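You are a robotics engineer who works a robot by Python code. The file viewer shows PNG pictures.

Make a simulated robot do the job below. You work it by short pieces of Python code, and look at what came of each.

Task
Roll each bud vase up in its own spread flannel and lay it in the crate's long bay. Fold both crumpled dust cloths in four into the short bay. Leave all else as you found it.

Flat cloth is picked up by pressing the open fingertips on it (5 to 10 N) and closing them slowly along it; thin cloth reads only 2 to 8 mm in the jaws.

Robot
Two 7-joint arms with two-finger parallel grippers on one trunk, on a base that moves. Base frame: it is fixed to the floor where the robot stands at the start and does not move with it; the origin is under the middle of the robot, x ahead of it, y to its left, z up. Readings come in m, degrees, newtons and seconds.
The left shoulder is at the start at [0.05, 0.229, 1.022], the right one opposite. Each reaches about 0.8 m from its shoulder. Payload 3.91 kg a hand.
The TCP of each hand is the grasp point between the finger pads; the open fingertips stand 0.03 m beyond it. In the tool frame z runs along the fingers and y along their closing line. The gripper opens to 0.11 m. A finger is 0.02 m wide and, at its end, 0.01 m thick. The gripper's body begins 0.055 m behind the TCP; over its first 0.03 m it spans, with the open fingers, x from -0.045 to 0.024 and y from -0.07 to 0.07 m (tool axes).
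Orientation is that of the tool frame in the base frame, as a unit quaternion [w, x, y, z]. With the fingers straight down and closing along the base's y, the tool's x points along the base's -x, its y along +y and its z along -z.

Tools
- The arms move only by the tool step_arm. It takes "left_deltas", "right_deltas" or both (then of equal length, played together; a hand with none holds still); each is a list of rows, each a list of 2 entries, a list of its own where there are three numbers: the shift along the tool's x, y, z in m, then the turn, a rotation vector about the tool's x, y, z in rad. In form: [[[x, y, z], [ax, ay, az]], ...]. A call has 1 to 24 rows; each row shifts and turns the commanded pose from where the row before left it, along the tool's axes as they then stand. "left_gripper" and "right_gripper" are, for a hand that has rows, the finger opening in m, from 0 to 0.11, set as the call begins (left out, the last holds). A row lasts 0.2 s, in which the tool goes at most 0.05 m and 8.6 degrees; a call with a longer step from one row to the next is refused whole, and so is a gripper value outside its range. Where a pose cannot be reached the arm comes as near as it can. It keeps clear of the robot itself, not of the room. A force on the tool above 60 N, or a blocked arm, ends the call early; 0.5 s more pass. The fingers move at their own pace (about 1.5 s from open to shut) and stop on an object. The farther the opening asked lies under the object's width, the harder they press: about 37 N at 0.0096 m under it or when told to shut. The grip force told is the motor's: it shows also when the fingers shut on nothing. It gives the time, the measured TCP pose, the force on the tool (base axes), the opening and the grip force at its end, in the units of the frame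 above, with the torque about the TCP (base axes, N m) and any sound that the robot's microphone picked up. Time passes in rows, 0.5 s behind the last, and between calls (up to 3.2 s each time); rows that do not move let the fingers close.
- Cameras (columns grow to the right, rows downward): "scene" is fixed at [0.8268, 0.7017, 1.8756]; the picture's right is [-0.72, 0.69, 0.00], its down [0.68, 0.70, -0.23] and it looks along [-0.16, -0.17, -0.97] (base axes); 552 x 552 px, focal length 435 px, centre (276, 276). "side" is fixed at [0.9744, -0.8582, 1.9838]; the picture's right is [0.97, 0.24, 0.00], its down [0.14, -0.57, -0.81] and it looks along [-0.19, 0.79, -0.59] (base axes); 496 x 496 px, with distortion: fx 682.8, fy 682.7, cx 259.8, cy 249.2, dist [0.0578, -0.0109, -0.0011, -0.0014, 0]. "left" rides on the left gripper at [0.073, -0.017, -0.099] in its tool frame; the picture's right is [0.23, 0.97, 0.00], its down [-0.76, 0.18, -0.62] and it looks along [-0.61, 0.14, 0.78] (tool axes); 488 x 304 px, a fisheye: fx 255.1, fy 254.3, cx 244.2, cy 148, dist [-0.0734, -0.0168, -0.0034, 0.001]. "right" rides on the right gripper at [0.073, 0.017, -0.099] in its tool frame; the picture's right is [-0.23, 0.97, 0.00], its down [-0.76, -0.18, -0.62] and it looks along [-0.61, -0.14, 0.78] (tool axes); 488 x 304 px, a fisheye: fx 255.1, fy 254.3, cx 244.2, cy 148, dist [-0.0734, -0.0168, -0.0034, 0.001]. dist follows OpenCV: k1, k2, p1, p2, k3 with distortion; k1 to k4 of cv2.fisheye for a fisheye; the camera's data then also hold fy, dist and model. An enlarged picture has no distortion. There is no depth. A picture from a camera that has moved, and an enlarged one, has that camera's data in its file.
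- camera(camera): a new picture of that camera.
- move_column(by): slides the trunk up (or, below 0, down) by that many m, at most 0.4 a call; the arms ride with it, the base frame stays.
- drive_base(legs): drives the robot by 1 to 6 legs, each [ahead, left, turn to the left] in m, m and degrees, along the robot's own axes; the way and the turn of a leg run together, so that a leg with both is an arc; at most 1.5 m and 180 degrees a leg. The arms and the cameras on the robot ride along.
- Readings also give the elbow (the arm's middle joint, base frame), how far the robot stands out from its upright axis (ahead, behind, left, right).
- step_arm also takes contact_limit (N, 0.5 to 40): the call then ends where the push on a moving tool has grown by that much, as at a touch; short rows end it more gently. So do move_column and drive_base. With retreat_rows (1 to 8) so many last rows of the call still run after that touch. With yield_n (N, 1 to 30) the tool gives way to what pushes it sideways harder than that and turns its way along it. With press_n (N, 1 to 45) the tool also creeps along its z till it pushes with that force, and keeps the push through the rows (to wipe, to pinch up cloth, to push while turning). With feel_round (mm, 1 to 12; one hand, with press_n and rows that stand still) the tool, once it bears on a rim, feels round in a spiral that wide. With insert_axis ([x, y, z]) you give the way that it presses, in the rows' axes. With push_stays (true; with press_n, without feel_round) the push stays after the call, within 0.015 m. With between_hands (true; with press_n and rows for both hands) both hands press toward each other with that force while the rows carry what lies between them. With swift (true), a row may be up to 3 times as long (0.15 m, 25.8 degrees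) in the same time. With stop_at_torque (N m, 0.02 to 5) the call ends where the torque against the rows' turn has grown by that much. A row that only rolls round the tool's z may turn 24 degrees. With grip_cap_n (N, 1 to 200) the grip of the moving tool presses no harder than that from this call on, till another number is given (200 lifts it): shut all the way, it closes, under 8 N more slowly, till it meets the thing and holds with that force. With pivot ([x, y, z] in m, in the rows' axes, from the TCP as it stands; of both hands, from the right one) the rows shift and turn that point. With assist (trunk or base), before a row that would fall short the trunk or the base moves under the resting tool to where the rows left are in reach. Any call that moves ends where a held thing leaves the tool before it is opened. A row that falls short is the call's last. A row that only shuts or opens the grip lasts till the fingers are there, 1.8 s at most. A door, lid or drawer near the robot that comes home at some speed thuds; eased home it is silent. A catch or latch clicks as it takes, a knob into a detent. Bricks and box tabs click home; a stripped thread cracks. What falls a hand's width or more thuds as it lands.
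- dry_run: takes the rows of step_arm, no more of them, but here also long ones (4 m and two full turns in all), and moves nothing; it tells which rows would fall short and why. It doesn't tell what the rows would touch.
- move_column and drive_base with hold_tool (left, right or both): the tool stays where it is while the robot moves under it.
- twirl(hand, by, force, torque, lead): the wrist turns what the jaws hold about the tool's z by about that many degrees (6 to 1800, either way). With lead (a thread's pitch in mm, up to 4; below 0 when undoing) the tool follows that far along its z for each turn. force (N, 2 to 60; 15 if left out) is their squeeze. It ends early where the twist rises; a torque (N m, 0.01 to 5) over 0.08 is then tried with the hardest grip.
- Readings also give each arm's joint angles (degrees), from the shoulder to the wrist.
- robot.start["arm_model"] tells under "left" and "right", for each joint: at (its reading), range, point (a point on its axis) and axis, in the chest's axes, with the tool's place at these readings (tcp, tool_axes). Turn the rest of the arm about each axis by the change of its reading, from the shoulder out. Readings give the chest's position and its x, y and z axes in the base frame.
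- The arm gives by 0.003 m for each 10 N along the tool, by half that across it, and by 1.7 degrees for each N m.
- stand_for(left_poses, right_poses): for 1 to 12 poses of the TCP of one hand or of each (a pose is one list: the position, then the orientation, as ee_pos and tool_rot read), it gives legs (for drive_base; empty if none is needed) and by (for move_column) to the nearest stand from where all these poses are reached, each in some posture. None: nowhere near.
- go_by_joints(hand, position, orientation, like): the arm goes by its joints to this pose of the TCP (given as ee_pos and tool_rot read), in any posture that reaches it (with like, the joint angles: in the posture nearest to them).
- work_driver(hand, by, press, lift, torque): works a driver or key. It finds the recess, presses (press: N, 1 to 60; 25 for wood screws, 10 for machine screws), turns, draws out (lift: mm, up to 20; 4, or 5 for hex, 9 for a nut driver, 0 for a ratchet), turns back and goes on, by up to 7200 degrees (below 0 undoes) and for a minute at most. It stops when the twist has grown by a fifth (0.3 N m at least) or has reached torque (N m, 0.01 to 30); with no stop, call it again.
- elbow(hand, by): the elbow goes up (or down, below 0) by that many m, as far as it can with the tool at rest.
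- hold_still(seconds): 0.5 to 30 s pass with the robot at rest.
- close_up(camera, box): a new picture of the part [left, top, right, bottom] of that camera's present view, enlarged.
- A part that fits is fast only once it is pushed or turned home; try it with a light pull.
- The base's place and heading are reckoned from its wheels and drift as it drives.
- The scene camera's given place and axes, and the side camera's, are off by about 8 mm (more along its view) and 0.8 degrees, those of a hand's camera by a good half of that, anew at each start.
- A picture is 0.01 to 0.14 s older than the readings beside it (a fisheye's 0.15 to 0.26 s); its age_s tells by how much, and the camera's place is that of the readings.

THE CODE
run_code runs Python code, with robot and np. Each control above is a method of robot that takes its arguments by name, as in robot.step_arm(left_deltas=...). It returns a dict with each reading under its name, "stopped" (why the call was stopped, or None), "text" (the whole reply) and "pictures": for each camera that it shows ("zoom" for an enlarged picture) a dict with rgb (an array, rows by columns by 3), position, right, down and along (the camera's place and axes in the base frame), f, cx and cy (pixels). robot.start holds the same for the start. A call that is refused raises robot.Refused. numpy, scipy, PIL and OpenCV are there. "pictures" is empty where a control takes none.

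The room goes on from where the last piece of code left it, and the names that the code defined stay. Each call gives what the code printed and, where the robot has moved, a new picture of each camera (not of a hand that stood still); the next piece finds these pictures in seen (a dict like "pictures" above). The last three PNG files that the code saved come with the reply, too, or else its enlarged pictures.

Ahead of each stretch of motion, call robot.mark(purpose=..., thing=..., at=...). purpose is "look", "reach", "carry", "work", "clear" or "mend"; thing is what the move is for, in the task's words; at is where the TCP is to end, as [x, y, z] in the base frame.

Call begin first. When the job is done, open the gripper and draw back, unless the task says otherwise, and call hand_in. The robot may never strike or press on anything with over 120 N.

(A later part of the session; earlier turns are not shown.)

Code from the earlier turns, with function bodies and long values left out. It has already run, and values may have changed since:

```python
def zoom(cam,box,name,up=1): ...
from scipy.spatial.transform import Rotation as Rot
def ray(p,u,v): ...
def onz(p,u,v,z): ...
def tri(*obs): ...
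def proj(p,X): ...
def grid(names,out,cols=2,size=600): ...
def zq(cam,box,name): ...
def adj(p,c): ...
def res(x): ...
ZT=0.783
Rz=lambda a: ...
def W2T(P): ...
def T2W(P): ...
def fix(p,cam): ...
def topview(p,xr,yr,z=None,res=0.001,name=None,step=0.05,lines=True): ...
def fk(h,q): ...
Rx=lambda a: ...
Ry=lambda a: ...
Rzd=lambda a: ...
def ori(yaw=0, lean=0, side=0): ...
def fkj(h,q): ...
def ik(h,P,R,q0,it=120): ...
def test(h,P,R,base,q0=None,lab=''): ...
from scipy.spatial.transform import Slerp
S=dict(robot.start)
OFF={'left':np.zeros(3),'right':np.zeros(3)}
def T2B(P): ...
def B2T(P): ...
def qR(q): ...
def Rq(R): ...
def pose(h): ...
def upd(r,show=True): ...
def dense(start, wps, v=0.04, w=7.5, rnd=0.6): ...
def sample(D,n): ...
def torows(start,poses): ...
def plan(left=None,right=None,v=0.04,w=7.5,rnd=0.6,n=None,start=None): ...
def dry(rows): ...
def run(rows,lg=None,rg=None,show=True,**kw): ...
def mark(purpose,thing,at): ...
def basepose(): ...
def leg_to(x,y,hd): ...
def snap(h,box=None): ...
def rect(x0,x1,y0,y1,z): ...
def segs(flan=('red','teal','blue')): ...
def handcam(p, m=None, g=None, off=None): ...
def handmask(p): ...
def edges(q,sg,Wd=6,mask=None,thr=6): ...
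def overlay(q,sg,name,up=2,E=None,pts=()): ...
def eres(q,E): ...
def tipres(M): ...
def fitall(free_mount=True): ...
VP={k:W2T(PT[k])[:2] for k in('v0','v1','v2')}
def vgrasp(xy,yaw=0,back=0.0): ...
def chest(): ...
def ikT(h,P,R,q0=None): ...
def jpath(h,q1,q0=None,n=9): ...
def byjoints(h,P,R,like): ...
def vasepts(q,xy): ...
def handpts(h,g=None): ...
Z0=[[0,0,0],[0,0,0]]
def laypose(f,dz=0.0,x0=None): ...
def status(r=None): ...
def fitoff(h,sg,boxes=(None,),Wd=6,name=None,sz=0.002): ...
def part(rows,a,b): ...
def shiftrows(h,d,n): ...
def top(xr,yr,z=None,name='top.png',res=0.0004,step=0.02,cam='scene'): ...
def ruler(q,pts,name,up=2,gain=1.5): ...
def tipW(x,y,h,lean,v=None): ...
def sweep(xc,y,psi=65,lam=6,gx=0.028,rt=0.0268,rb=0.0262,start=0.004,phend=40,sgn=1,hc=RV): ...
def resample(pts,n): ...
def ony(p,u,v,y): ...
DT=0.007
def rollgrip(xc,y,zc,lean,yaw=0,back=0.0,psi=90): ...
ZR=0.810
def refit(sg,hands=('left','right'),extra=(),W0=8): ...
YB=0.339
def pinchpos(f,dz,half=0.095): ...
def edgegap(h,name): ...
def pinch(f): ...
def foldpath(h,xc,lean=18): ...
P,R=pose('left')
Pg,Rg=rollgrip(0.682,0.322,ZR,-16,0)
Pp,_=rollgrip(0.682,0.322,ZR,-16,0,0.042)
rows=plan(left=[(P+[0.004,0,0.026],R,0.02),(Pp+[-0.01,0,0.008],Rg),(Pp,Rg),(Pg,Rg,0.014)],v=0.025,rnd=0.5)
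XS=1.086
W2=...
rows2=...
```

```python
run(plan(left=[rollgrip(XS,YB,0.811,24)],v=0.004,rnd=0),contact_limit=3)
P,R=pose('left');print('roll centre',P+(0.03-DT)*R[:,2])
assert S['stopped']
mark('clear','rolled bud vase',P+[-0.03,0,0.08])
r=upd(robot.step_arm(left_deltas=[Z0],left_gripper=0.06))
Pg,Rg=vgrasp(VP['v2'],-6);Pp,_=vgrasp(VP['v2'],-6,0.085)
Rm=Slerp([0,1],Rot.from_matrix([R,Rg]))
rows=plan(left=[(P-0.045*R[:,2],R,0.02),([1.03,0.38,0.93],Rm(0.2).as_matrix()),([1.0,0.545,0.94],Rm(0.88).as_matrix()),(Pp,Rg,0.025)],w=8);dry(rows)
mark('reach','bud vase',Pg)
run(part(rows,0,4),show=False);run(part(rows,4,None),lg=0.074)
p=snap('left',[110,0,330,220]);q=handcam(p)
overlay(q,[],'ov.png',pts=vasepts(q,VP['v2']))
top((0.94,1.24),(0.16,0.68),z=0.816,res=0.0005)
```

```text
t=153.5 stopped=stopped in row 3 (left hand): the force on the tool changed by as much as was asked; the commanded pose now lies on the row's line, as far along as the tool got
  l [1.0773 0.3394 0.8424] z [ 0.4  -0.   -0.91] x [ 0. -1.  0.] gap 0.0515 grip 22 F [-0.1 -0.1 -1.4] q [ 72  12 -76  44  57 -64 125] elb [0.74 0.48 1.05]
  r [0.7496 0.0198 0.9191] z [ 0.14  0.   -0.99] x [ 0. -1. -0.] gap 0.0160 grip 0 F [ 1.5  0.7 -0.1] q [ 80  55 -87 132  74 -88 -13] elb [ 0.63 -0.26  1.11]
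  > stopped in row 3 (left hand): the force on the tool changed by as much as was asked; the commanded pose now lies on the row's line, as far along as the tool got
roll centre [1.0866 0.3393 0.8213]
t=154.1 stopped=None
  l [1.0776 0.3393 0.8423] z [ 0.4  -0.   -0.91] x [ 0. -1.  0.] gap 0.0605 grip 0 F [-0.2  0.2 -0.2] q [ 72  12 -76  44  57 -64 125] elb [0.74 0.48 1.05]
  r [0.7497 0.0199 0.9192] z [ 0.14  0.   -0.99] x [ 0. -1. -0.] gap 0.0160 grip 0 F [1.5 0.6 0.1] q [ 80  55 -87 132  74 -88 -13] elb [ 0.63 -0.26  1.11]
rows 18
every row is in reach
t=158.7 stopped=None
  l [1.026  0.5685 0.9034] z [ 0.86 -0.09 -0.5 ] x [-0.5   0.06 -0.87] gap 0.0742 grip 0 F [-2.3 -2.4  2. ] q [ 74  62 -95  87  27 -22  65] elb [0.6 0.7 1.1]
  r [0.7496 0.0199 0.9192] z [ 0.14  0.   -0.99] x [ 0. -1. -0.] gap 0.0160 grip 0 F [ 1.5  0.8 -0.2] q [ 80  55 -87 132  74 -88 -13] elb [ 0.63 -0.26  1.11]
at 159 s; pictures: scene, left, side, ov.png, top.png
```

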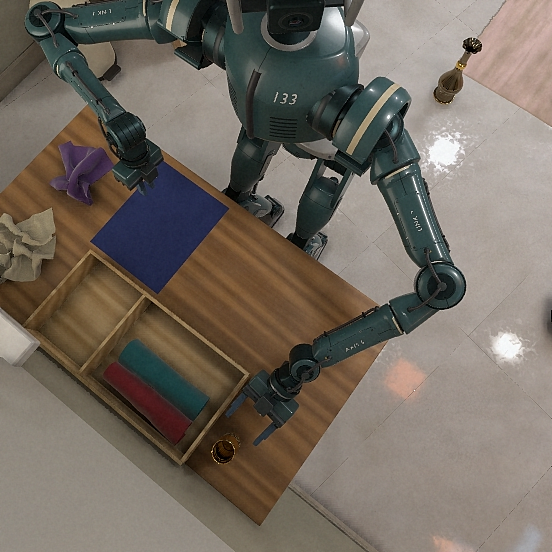

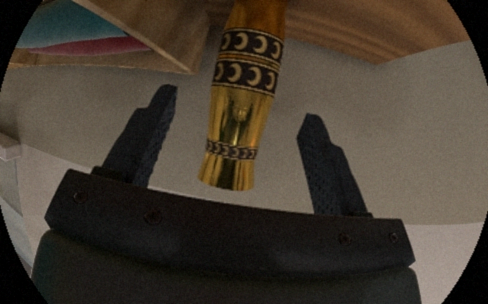

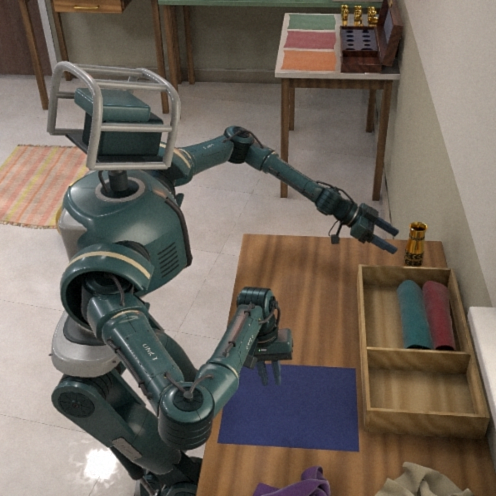

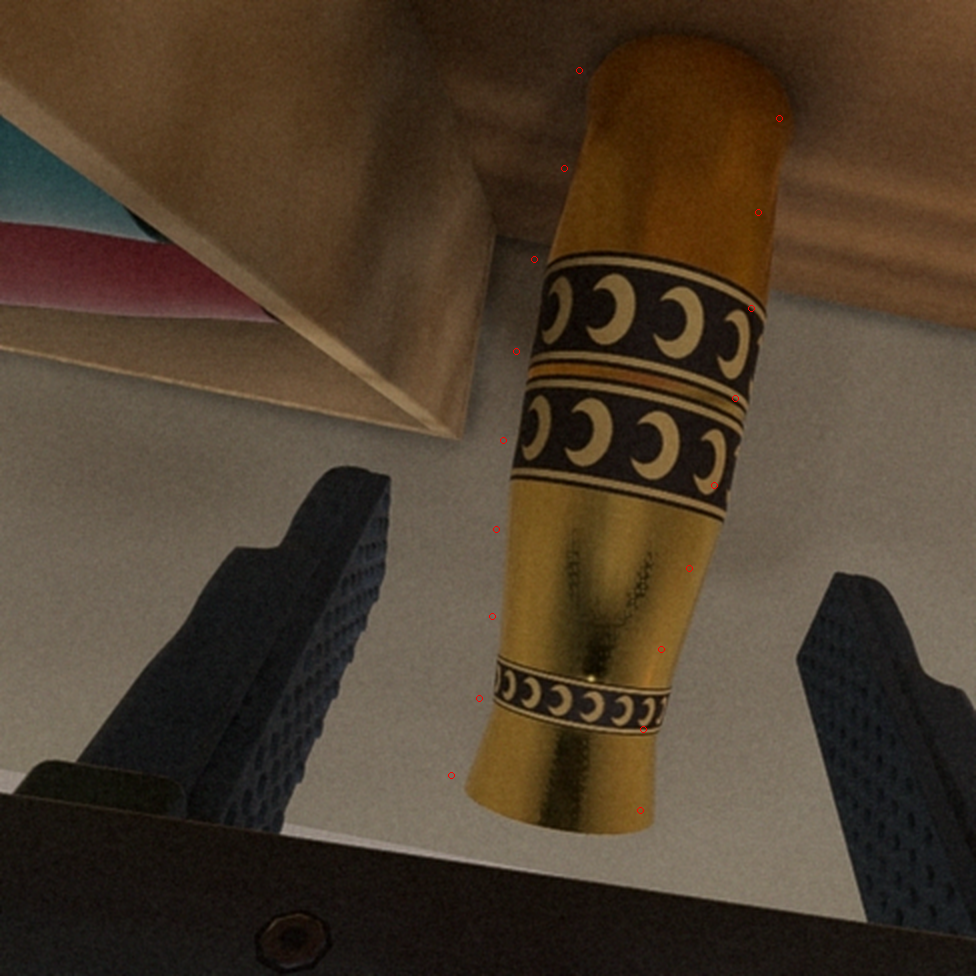

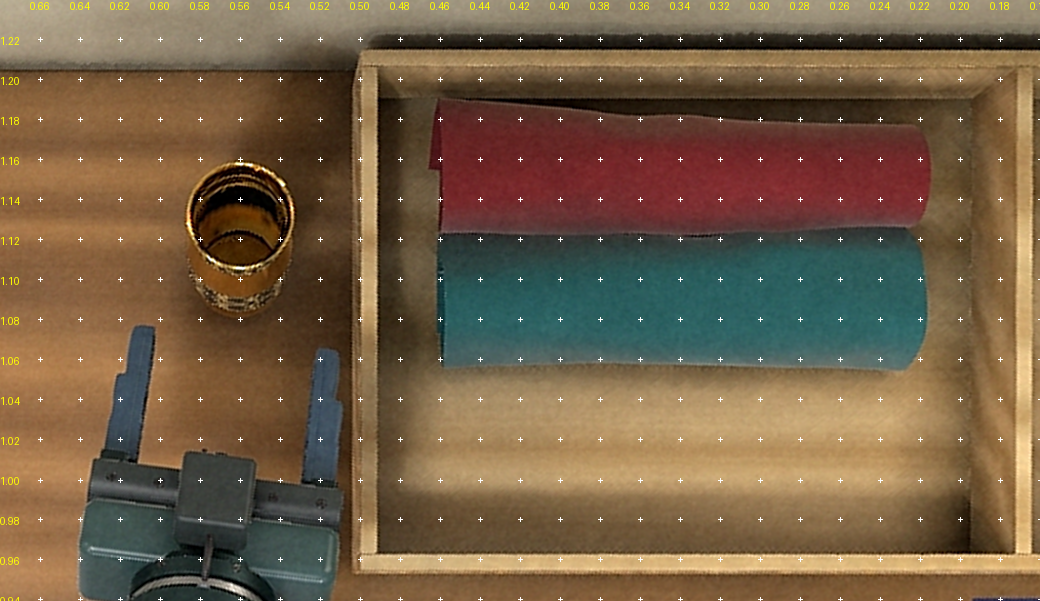

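```python
OFFL_tab=OFF['left'].copy()
OFF['left']=OFF['left']+[0.002,-0.003,0]
run(plan(left=[(Pg,Rg)],v=0.022),lg=0.067)
zoom('scene',[175,375,295,495],'vs')
```

```text
t=160.3 stopped=None
  l [1.0999 0.5614 0.8601] z [ 0.86 -0.09 -0.5 ] x [-0.49  0.06 -0.87] gap 0.0685 grip 0 F [-2.4 -2.3  1.7] q [  74   45 -100   60   35  -11   60] elb [0.67 0.64 1.08]
  r [0.7497 0.02   0.9192] z [ 0.14  0.   -0.99] x [ 0. -1. -0.] gap 0.0160 grip 0 F [ 1.7  0.8 -0.1] q [ 80  55 -87 132  74 -88 -13] elb [ 0.63 -0.26  1.11]
at 160 s; pictures: scene, left, side, vs.png
```

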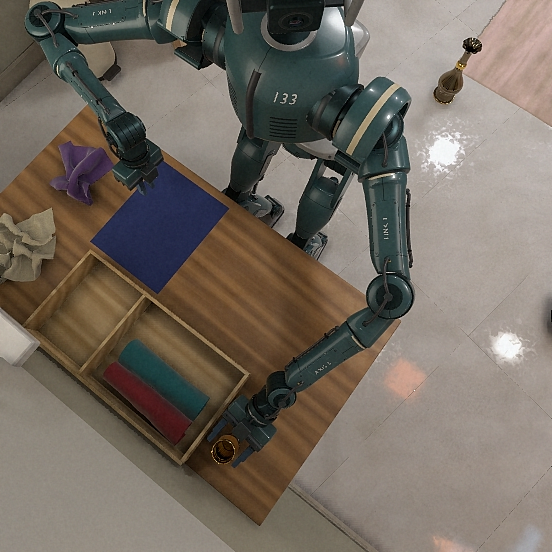

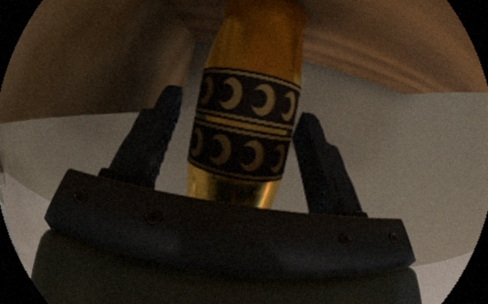

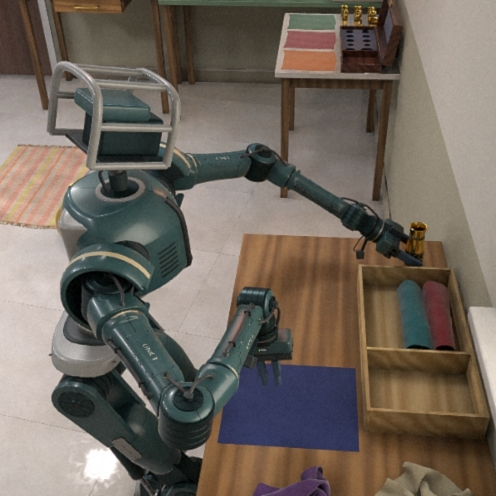

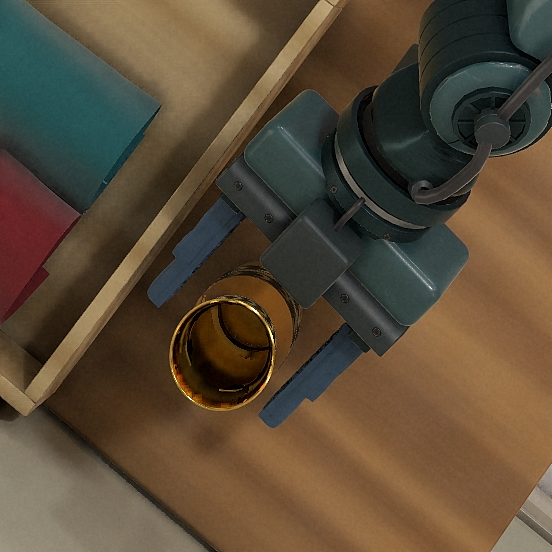

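```python
r=upd(robot.step_arm(left_deltas=[Z0],left_gripper=0.0,grip_cap_n=22))
X0V=0.779
P0,R0_=pose('left');Pl,Rl=laypose('blue',0.05);Pl=Pl+[0.005,0.257,0]
Rm=Slerp([0,1],Rot.from_matrix([R0_,Rl]))
rows=plan(left=[(P0+[-0.012,0.004,0.03],R0_,0.025),(P0+[-0.08,0.01,0.085],Rm(0.08).as_matrix()),([0.87,0.47,0.945],Rm(0.55).as_matrix()),(Pl,Rl)],w=8)
dry(rows)
if 0.044<S['left_finger_gap']<0.053:
    mark('carry','bud vase',laypose('blue')[0])
    run(rows)
    r=upd(robot.drive_base(legs=[leg_to(0.385,-0.05,0)]));print(basepose())
    OFF['left']=np.array([-0.003,-0.001,-0.001]);OFF['right']=np.array([0,-0.004,-0.003])
    TB=[(np.array([.618,-.348,ZT-.001]),np.array([.618,.72,ZT-.001])),(np.array([.618,-.348,ZT-.001]),np.array([1.2,-.348,ZT-.001]))]
    refit(segs(('blue',))+TB[1:],W0=9);status()
```

```text
t=161.6 stopped=None
  l [1.0998 0.5616 0.8602] z [ 0.86 -0.09 -0.5 ] x [-0.49  0.06 -0.87] gap 0.0480 grip 22 F [-2.2 -1.7  2.2] q [  74   45 -100   60   35  -11   60] elb [0.67 0.64 1.08]
  r [0.7497 0.0199 0.9192] z [ 0.14  0.   -0.99] x [ 0. -1. -0.] gap 0.0160 grip 0 F [1.5 0.8 0.1] q [ 80  55 -87 132  74 -88 -13] elb [ 0.63 -0.26  1.11]
rows 20
every row is in reach
t=166.0 stopped=None
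  l [0.784  0.3157 0.8698] z [ 0.   -0.5  -0.86] x [ 0.   -0.86  0.5 ] gap 0.0477 grip 21 F [ 0.2  0.5 -2.5] q [  80   53 -100  116   93  -50  147] elb [0.64 0.67 1.11]
  r [0.7497 0.02   0.9193] z [ 0.14  0.   -0.99] x [ 0. -1. -0.] gap 0.0160 grip 0 F [ 1.5  0.9 -0.1] q [ 80  55 -87 132  74 -88 -13] elb [ 0.63 -0.26  1.11]
t=168.9 stopped=None
  l [0.7794 0.0495 0.8699] z [ 0.   -0.5  -0.86] x [-0.   -0.86  0.5 ] gap 0.0477 grip 21 F [ 0.4  0.6 -2.6] q [  80   53 -100  116   93  -50  147] elb [0.64 0.41 1.11]
  r [ 0.7442 -0.2462  0.9192] z [ 0.14  0.   -0.99] x [-0. -1. -0.] gap 0.0160 grip 0 F [ 1.4  1.2 -0.3] q [ 80  55 -87 132  74 -88 -13] elb [ 0.63 -0.53  1.11]
(np.float64(0.38574998731022647), np.float64(-0.05784414580192072), np.float64(-0.16935518164646268))
edges [30, 16] dG [ 0.0005 -0.0034  0.0035] hand [-0.     -0.0018  0.0008  0.      0.0019 -0.0003]
t=168.9 stopped=None
  l [0.7759 0.0575 0.8699] z [-0.   -0.5  -0.86] x [-0.01 -0.86  0.5 ] gap 0.0477 grip 21 F [ 0.4  0.6 -2.6] q [  80   53 -100  116   93  -50  147] elb [0.64 0.41 1.11]
  r [ 0.7406 -0.2431  0.9192] z [ 0.14  0.   -0.99] x [-0. -1. -0.] gap 0.0160 grip 0 F [ 1.4  1.2 -0.3] q [ 80  55 -87 132  74 -88 -13] elb [ 0.63 -0.53  1.11]
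at 169 s; pictures: scene, right, left, side, ov.png
```

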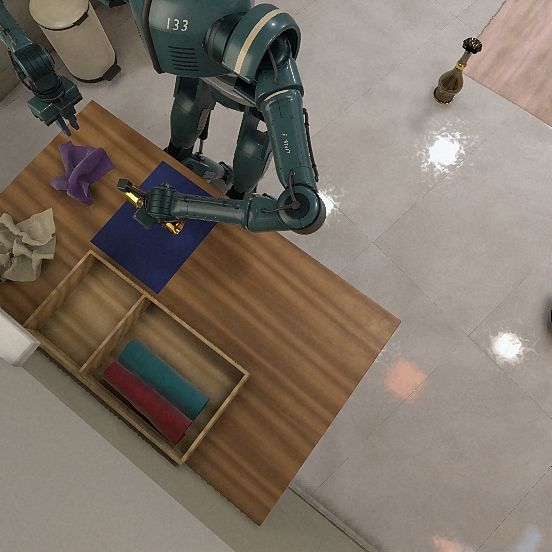

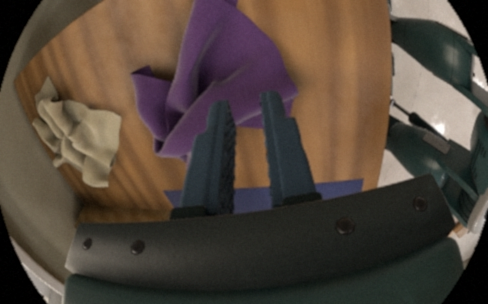

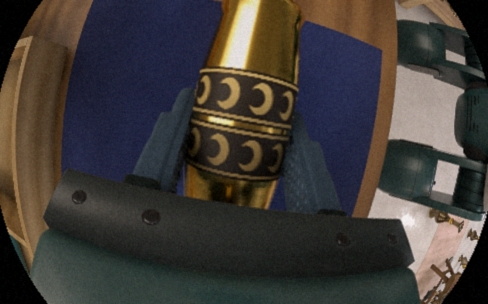

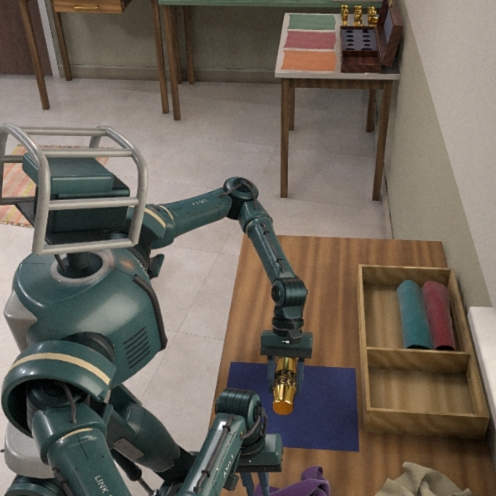

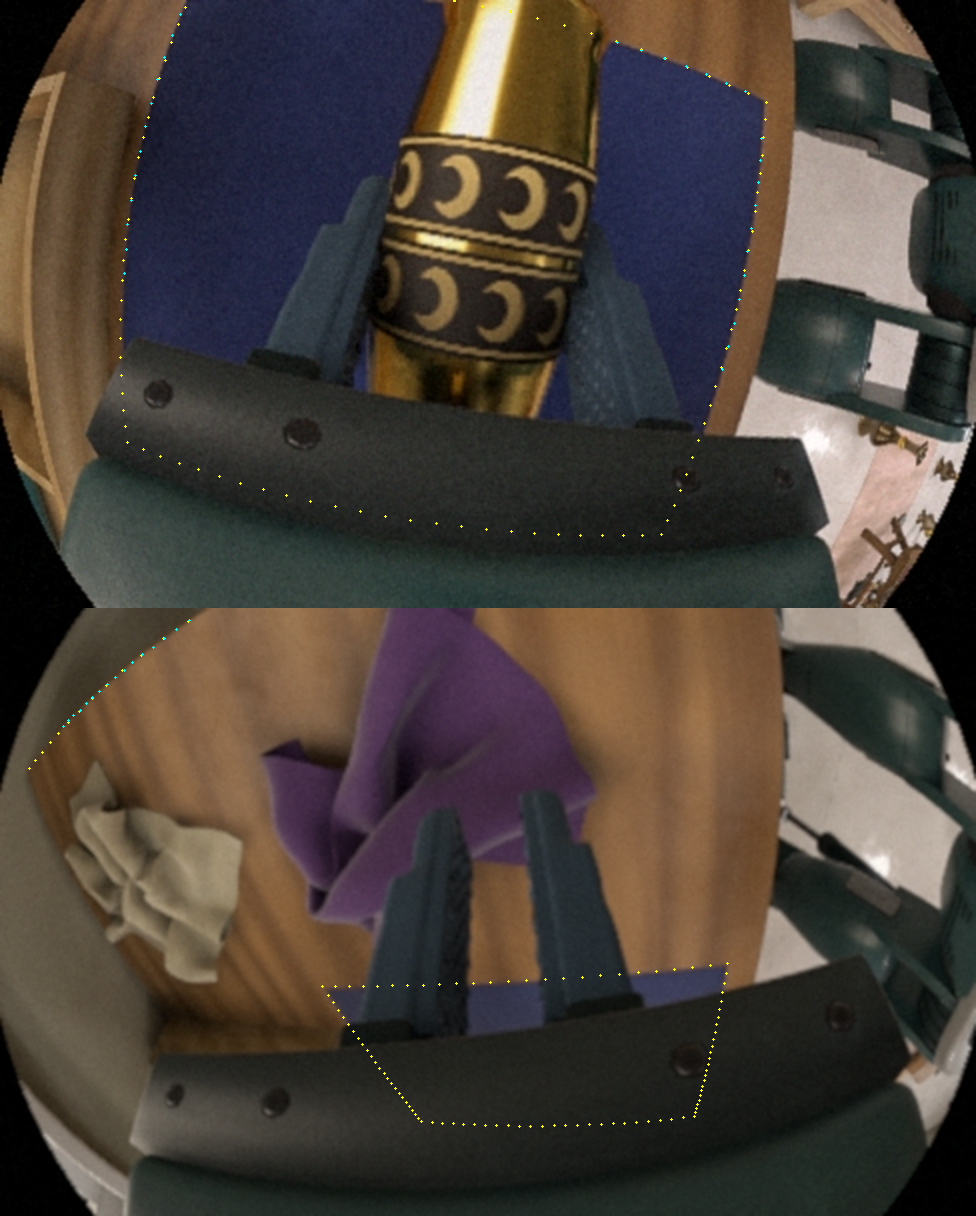

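```python
DC=[handcam(snap('right',[110,0,310,200])),handcam(snap('right',[20,60,140,200]))]
Pl,Rl=laypose('blue',0.008)
run(plan(left=[(Pl,Rl)],v=0.02),show=False)
run(plan(left=[(laypose('blue',-0.006)[0],Rl)],v=0.004,rnd=0),contact_limit=3)
assert S['stopped']
mark('clear','bud vase',pinchpos('blue',0)[0])
r=upd(robot.step_arm(left_deltas=[Z0],left_gripper=0.064))
OFF['left']=OFF['left']+[0.002,-0.003,0];OFF['right']=OFF['right']+[0.003,-0.001,0]
XP=0.911
PL,PR=pinchpos('blue',0.008)
P0,R0_=pose('left')
rows=plan(left=[(P0+[0,0.015,0.06],ori(90,0,24),0.025),(PL+[-0.025,0,0.06],ori(90,0,3)),(PL+[-0.004,0,0.03],ori(90)),(PL,ori(90),0.018)],right=[(PR+[-0.03,-0.04,0.085],ori(90,2)),(PR+[-0.004,0,0.035],ori(90)),(PR,ori(90),0.018)],v=0.038)
dry(rows)
mark('reach','blue flannel',PL)
run(part(rows,0,4),rg=0.036,show=False)
run(part(rows,4,None),lg=0.036)
edgegap('left','b.png');edgegap('right','c.png')
top((0.62,0.98),(-0.10,0.24),z=0.81)
```

```text
t=171.8 stopped=stopped in row 4 (left hand): the force on the tool changed by as much as was asked; the commanded pose now lies on the row's line, as far along as the tool got
  l [0.7786 0.0589 0.8156] z [-0.   -0.49 -0.87] x [ 0.01 -0.87  0.49] gap 0.0477 grip 21 F [-0.4 -0.  -2. ] q [  74   51 -102  110   89  -46  145] elb [0.64 0.4  1.08]
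  r [ 0.7405 -0.2437  0.9191] z [ 0.14  0.   -0.99] x [-0. -1. -0.] gap 0.0160 grip 0 F [ 1.4  1.  -0.3] q [ 80  55 -87 132  74 -88 -13] elb [ 0.63 -0.53  1.11]
  > stopped in row 4 (left hand): the force on the tool changed by as much as was asked; the commanded pose now lies on the row's line, as far along as the tool got
t=172.6 stopped=None
  l [0.7788 0.0588 0.8157] z [-0.   -0.49 -0.87] x [ 0.01 -0.87  0.49] gap 0.0637 grip 0 F [-0.2 -0.1  0.2] q [  74   51 -102  110   89  -46  145] elb [0.64 0.4  1.08]
  r [ 0.7406 -0.2437  0.9192] z [ 0.14  0.   -0.99] x [-0. -1. -0.] gap 0.0160 grip 0 F [ 1.6  0.8 -0.1] q [ 80  55 -87 132  74 -88 -13] elb [ 0.63 -0.53  1.11]
rows 12
every row is in reach
t=175.9 stopped=None
  l [0.9115 0.1577 0.823 ] z [-0. -0. -1.] x [ 0. -1.  0.] gap 0.0358 grip 0 F [ 0.1 -0.4  0.3] q [  83   38 -104   81   88  -71  134] elb [0.7  0.35 1.11]
  r [ 0.9113 -0.0326  0.8224] z [ 0.   -0.01 -1.  ] x [ 0.   -1.    0.01] gap 0.0362 grip 0 F [ 1.7  0.6 -0.4] q [ 74   0 -89  58  76 -82 -32] elb [ 0.73 -0.27  1.06]
at 176 s; pictures: scene, right, left, side, b.png, c.png, top.png
```

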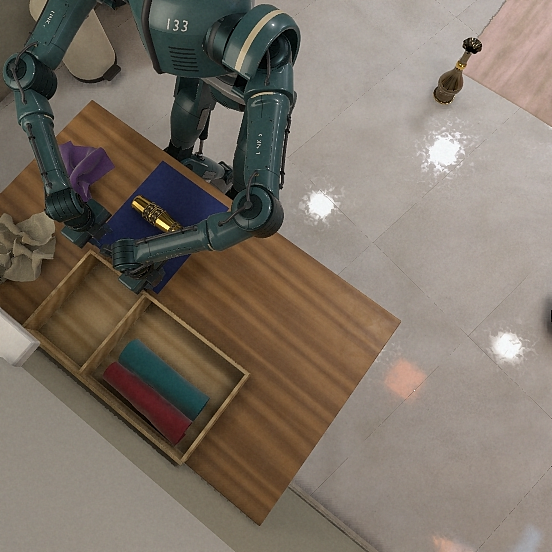

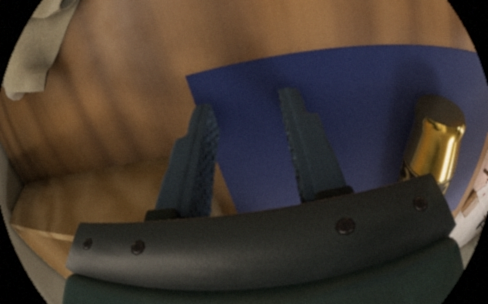

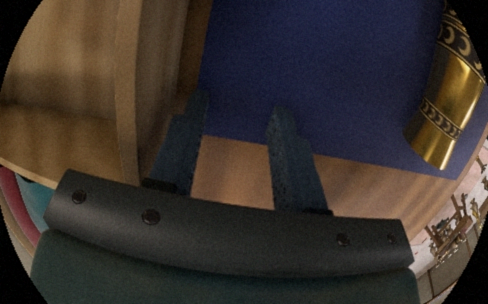

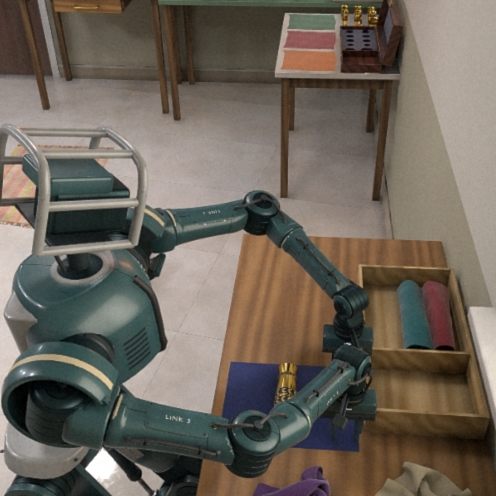

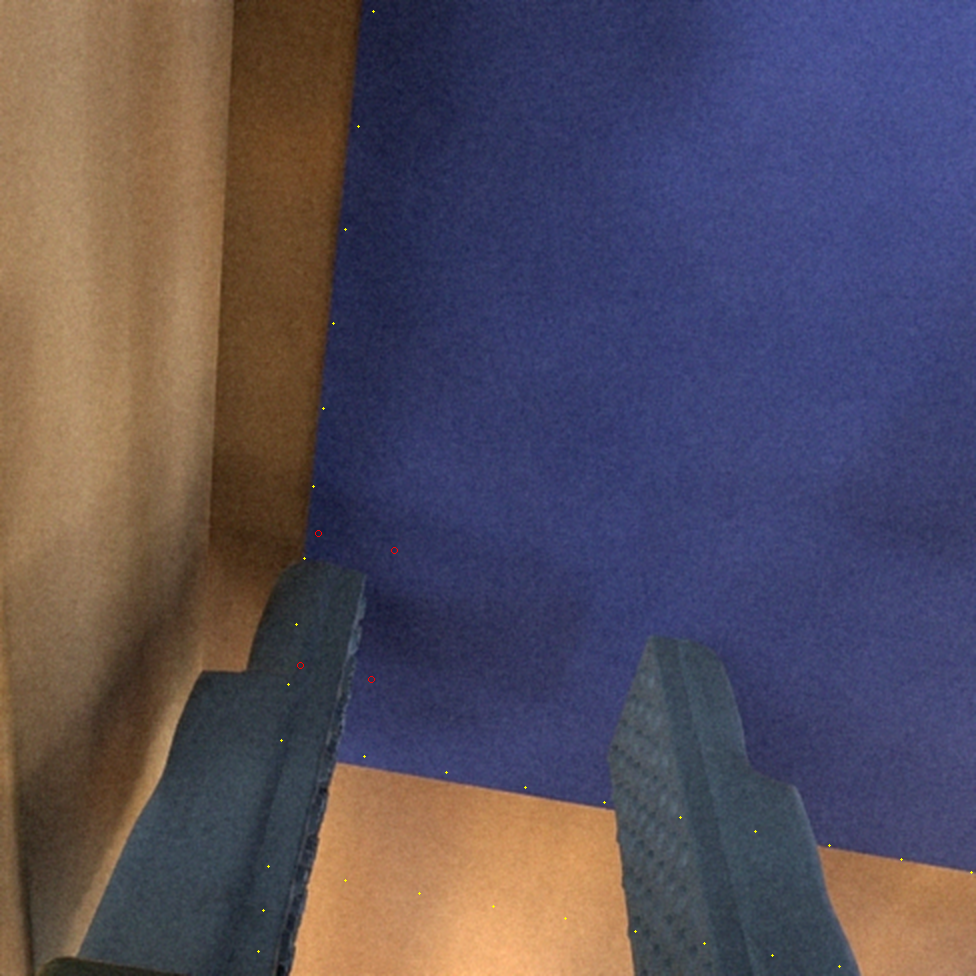

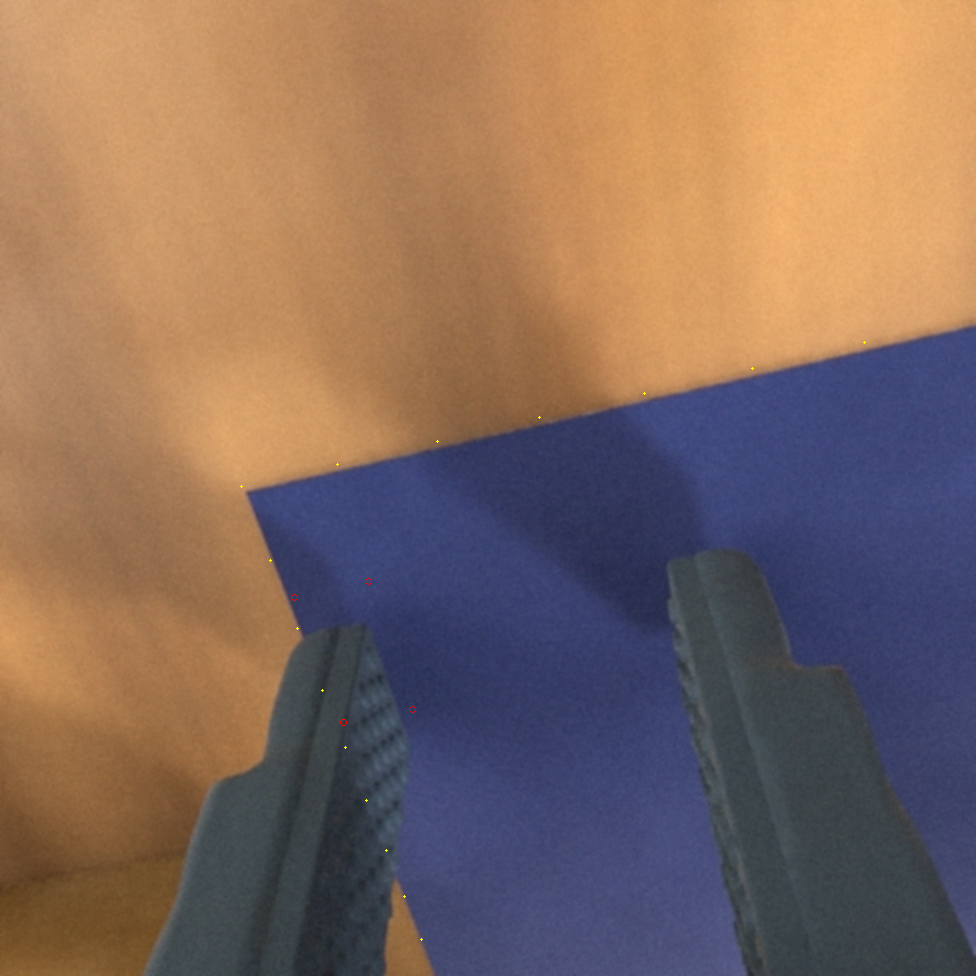

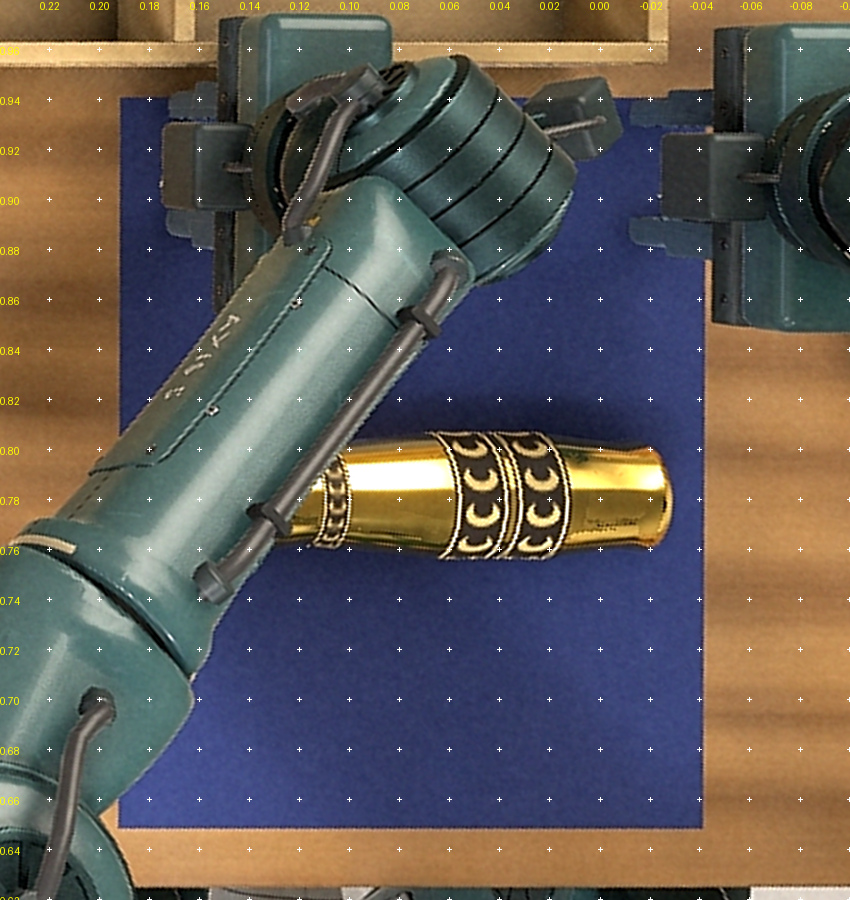

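```python
XP=0.9115
pinch('blue')
assert all(0.001<S[h+'_finger_gap']<0.005 for h in('left','right'))
def fp(h): 
    W=foldpath(h,0.782,16);W[-1]=tipW(0.782-0.0365,pose(h)[0][1],0.033,16,0.012);return W
rows=plan(left=fp('left'),right=fp('right'),v=0.022,rnd=0.5);dry(rows)
mark('work','blue flannel',fp('left')[-1][0])
run(rows)
zoom('right',[120,0,360,240],'c',up=1.5);zoom('left',[120,0,360,240],'b',up=1.5)
top((0.60,0.92),(-0.10,0.24),z=0.81)
```

```text
t=177.1 stopped=None
  l [0.9119 0.1582 0.8151] z [-0. -0. -1.] x [ 0. -1.  0.] gap 0.0358 grip 0 F [-1.2  0.1  7.9] q [  82   37 -104   80   87  -71  134] elb [0.7  0.34 1.11]
  r [ 0.911  -0.0324  0.8151] z [ 0.  0. -1.] x [ 0. -1. -0.] gap 0.0362 grip 0 F [ 1.4 -0.9  7.9] q [ 73   0 -89  57  76 -82 -32] elb [ 0.73 -0.27  1.06]
t=178.8 stopped=None
  l [0.8974 0.1567 0.8153] z [ 0.  0. -1.] x [-0. -1. -0.] gap 0.0022 grip 24 F [ 0.3 -1.1  5.9] q [  82   39 -104   84   86  -70  137] elb [0.69 0.35 1.11]
  r [ 0.8968 -0.032   0.8152] z [ 0.  0. -1.] x [ 0. -1. -0.] gap 0.0019 grip 36 F [3.8 1.2 7.4] q [ 73   2 -89  63  74 -82 -29] elb [ 0.73 -0.28  1.05]
rows 14
every row is in reach
t=182.0 stopped=None
  l [0.7366 0.1573 0.844 ] z [ 0.27  0.   -0.96] x [-0. -1. -0.] gap 0.0022 grip 24 F [-0.4 -0.6  0.3] q [  83   61 -110  134   52  -71  172] elb [0.6  0.44 1.12]
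  r [ 0.7374 -0.0323  0.8441] z [ 0.27  0.   -0.96] x [ 0. -1. -0.] gap 0.0022 grip 23 F [1.4 1.  0. ] q [ 73  10 -98 112  56 -90  13] elb [ 0.73 -0.32  1.06]
at 182 s; pictures: scene, right, left, side, c.png, b.png, top.png
```

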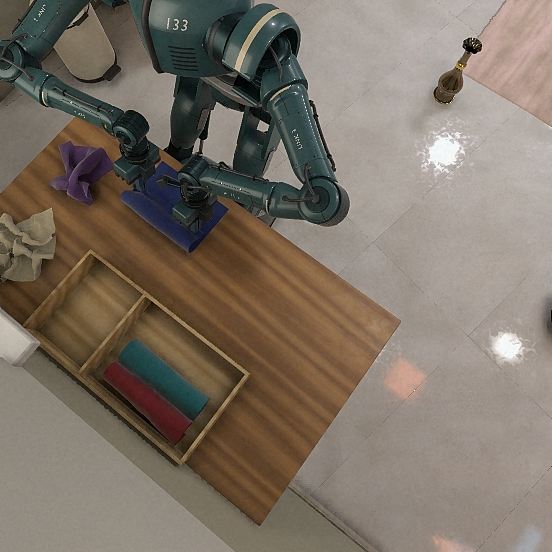

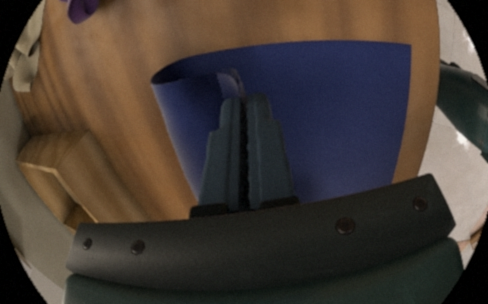

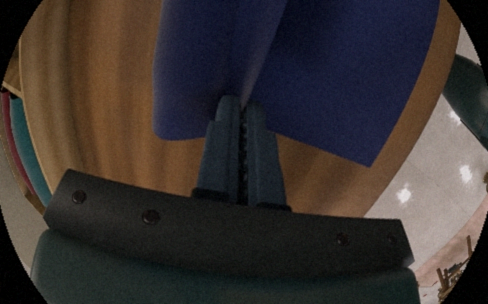

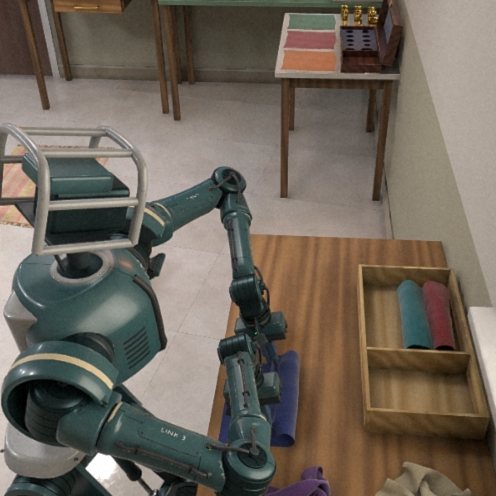

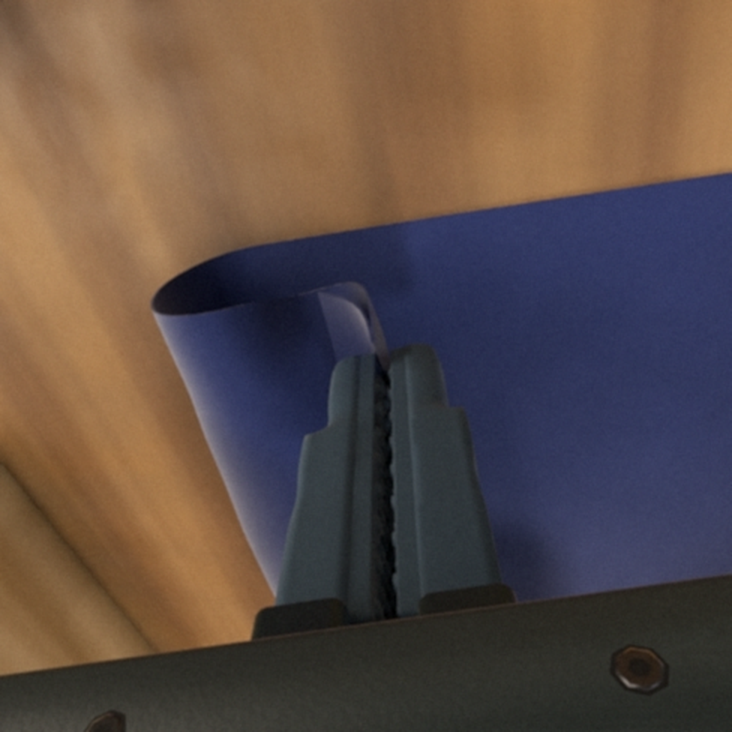

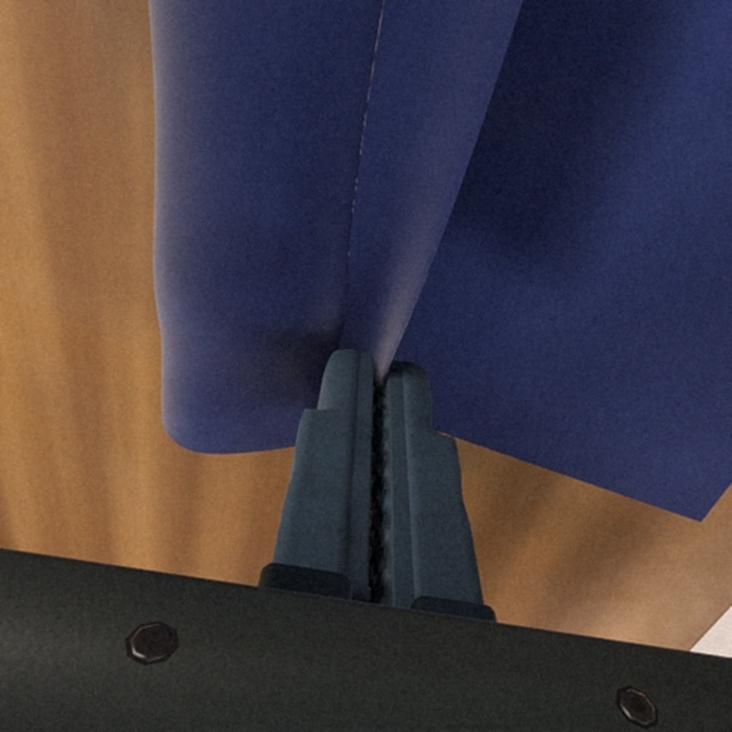

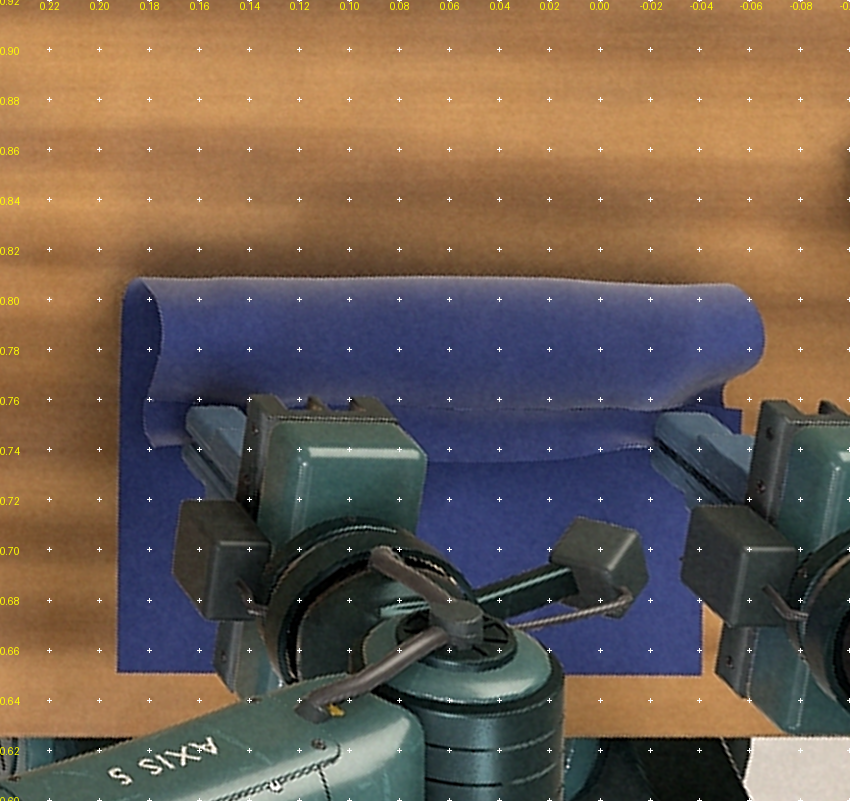

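```python
W={}
for h,ps_ in(('left',80),('right',90)):
    P,R=pose(h);W[h]=[(P+[-0.008,0,0.018],R,0.012),(P+[-0.004,0,0.044],ori(ps_,10),0.025)]
rows=plan(**W,rnd=0.4);rows={h:[Z0]+x for h,x in rows.items()};dry(rows)
mark('clear','blue flannel',W['left'][-1][0])
run(rows,lg=0.016,rg=0.016)
zoom('right',[120,0,360,240],'c',up=1.5);zoom('left',[120,0,360,240],'b',up=1.5)
top((0.60,0.92),(-0.10,0.24),z=0.81)
```

```text
rows 6
every row is in reach
t=184.0 stopped=None
  l [0.7324 0.1575 0.8878] z [ 0.18 -0.   -0.98] x [-0.17 -0.99 -0.03] gap 0.0160 grip 0 F [-0.5 -0.7  0.2] q [  90   62 -106  135   68  -76  157] elb [0.6  0.44 1.14]
  r [ 0.7332 -0.0325  0.8879] z [ 0.18 -0.   -0.98] x [-0. -1.  0.] gap 0.0163 grip 0 F [ 1.3  0.7 -0.3] q [ 76  11 -91 113  66 -94  11] elb [ 0.74 -0.32  1.07]
at 184 s; pictures: scene, right, left, side, c.png, b.png, top.png
```

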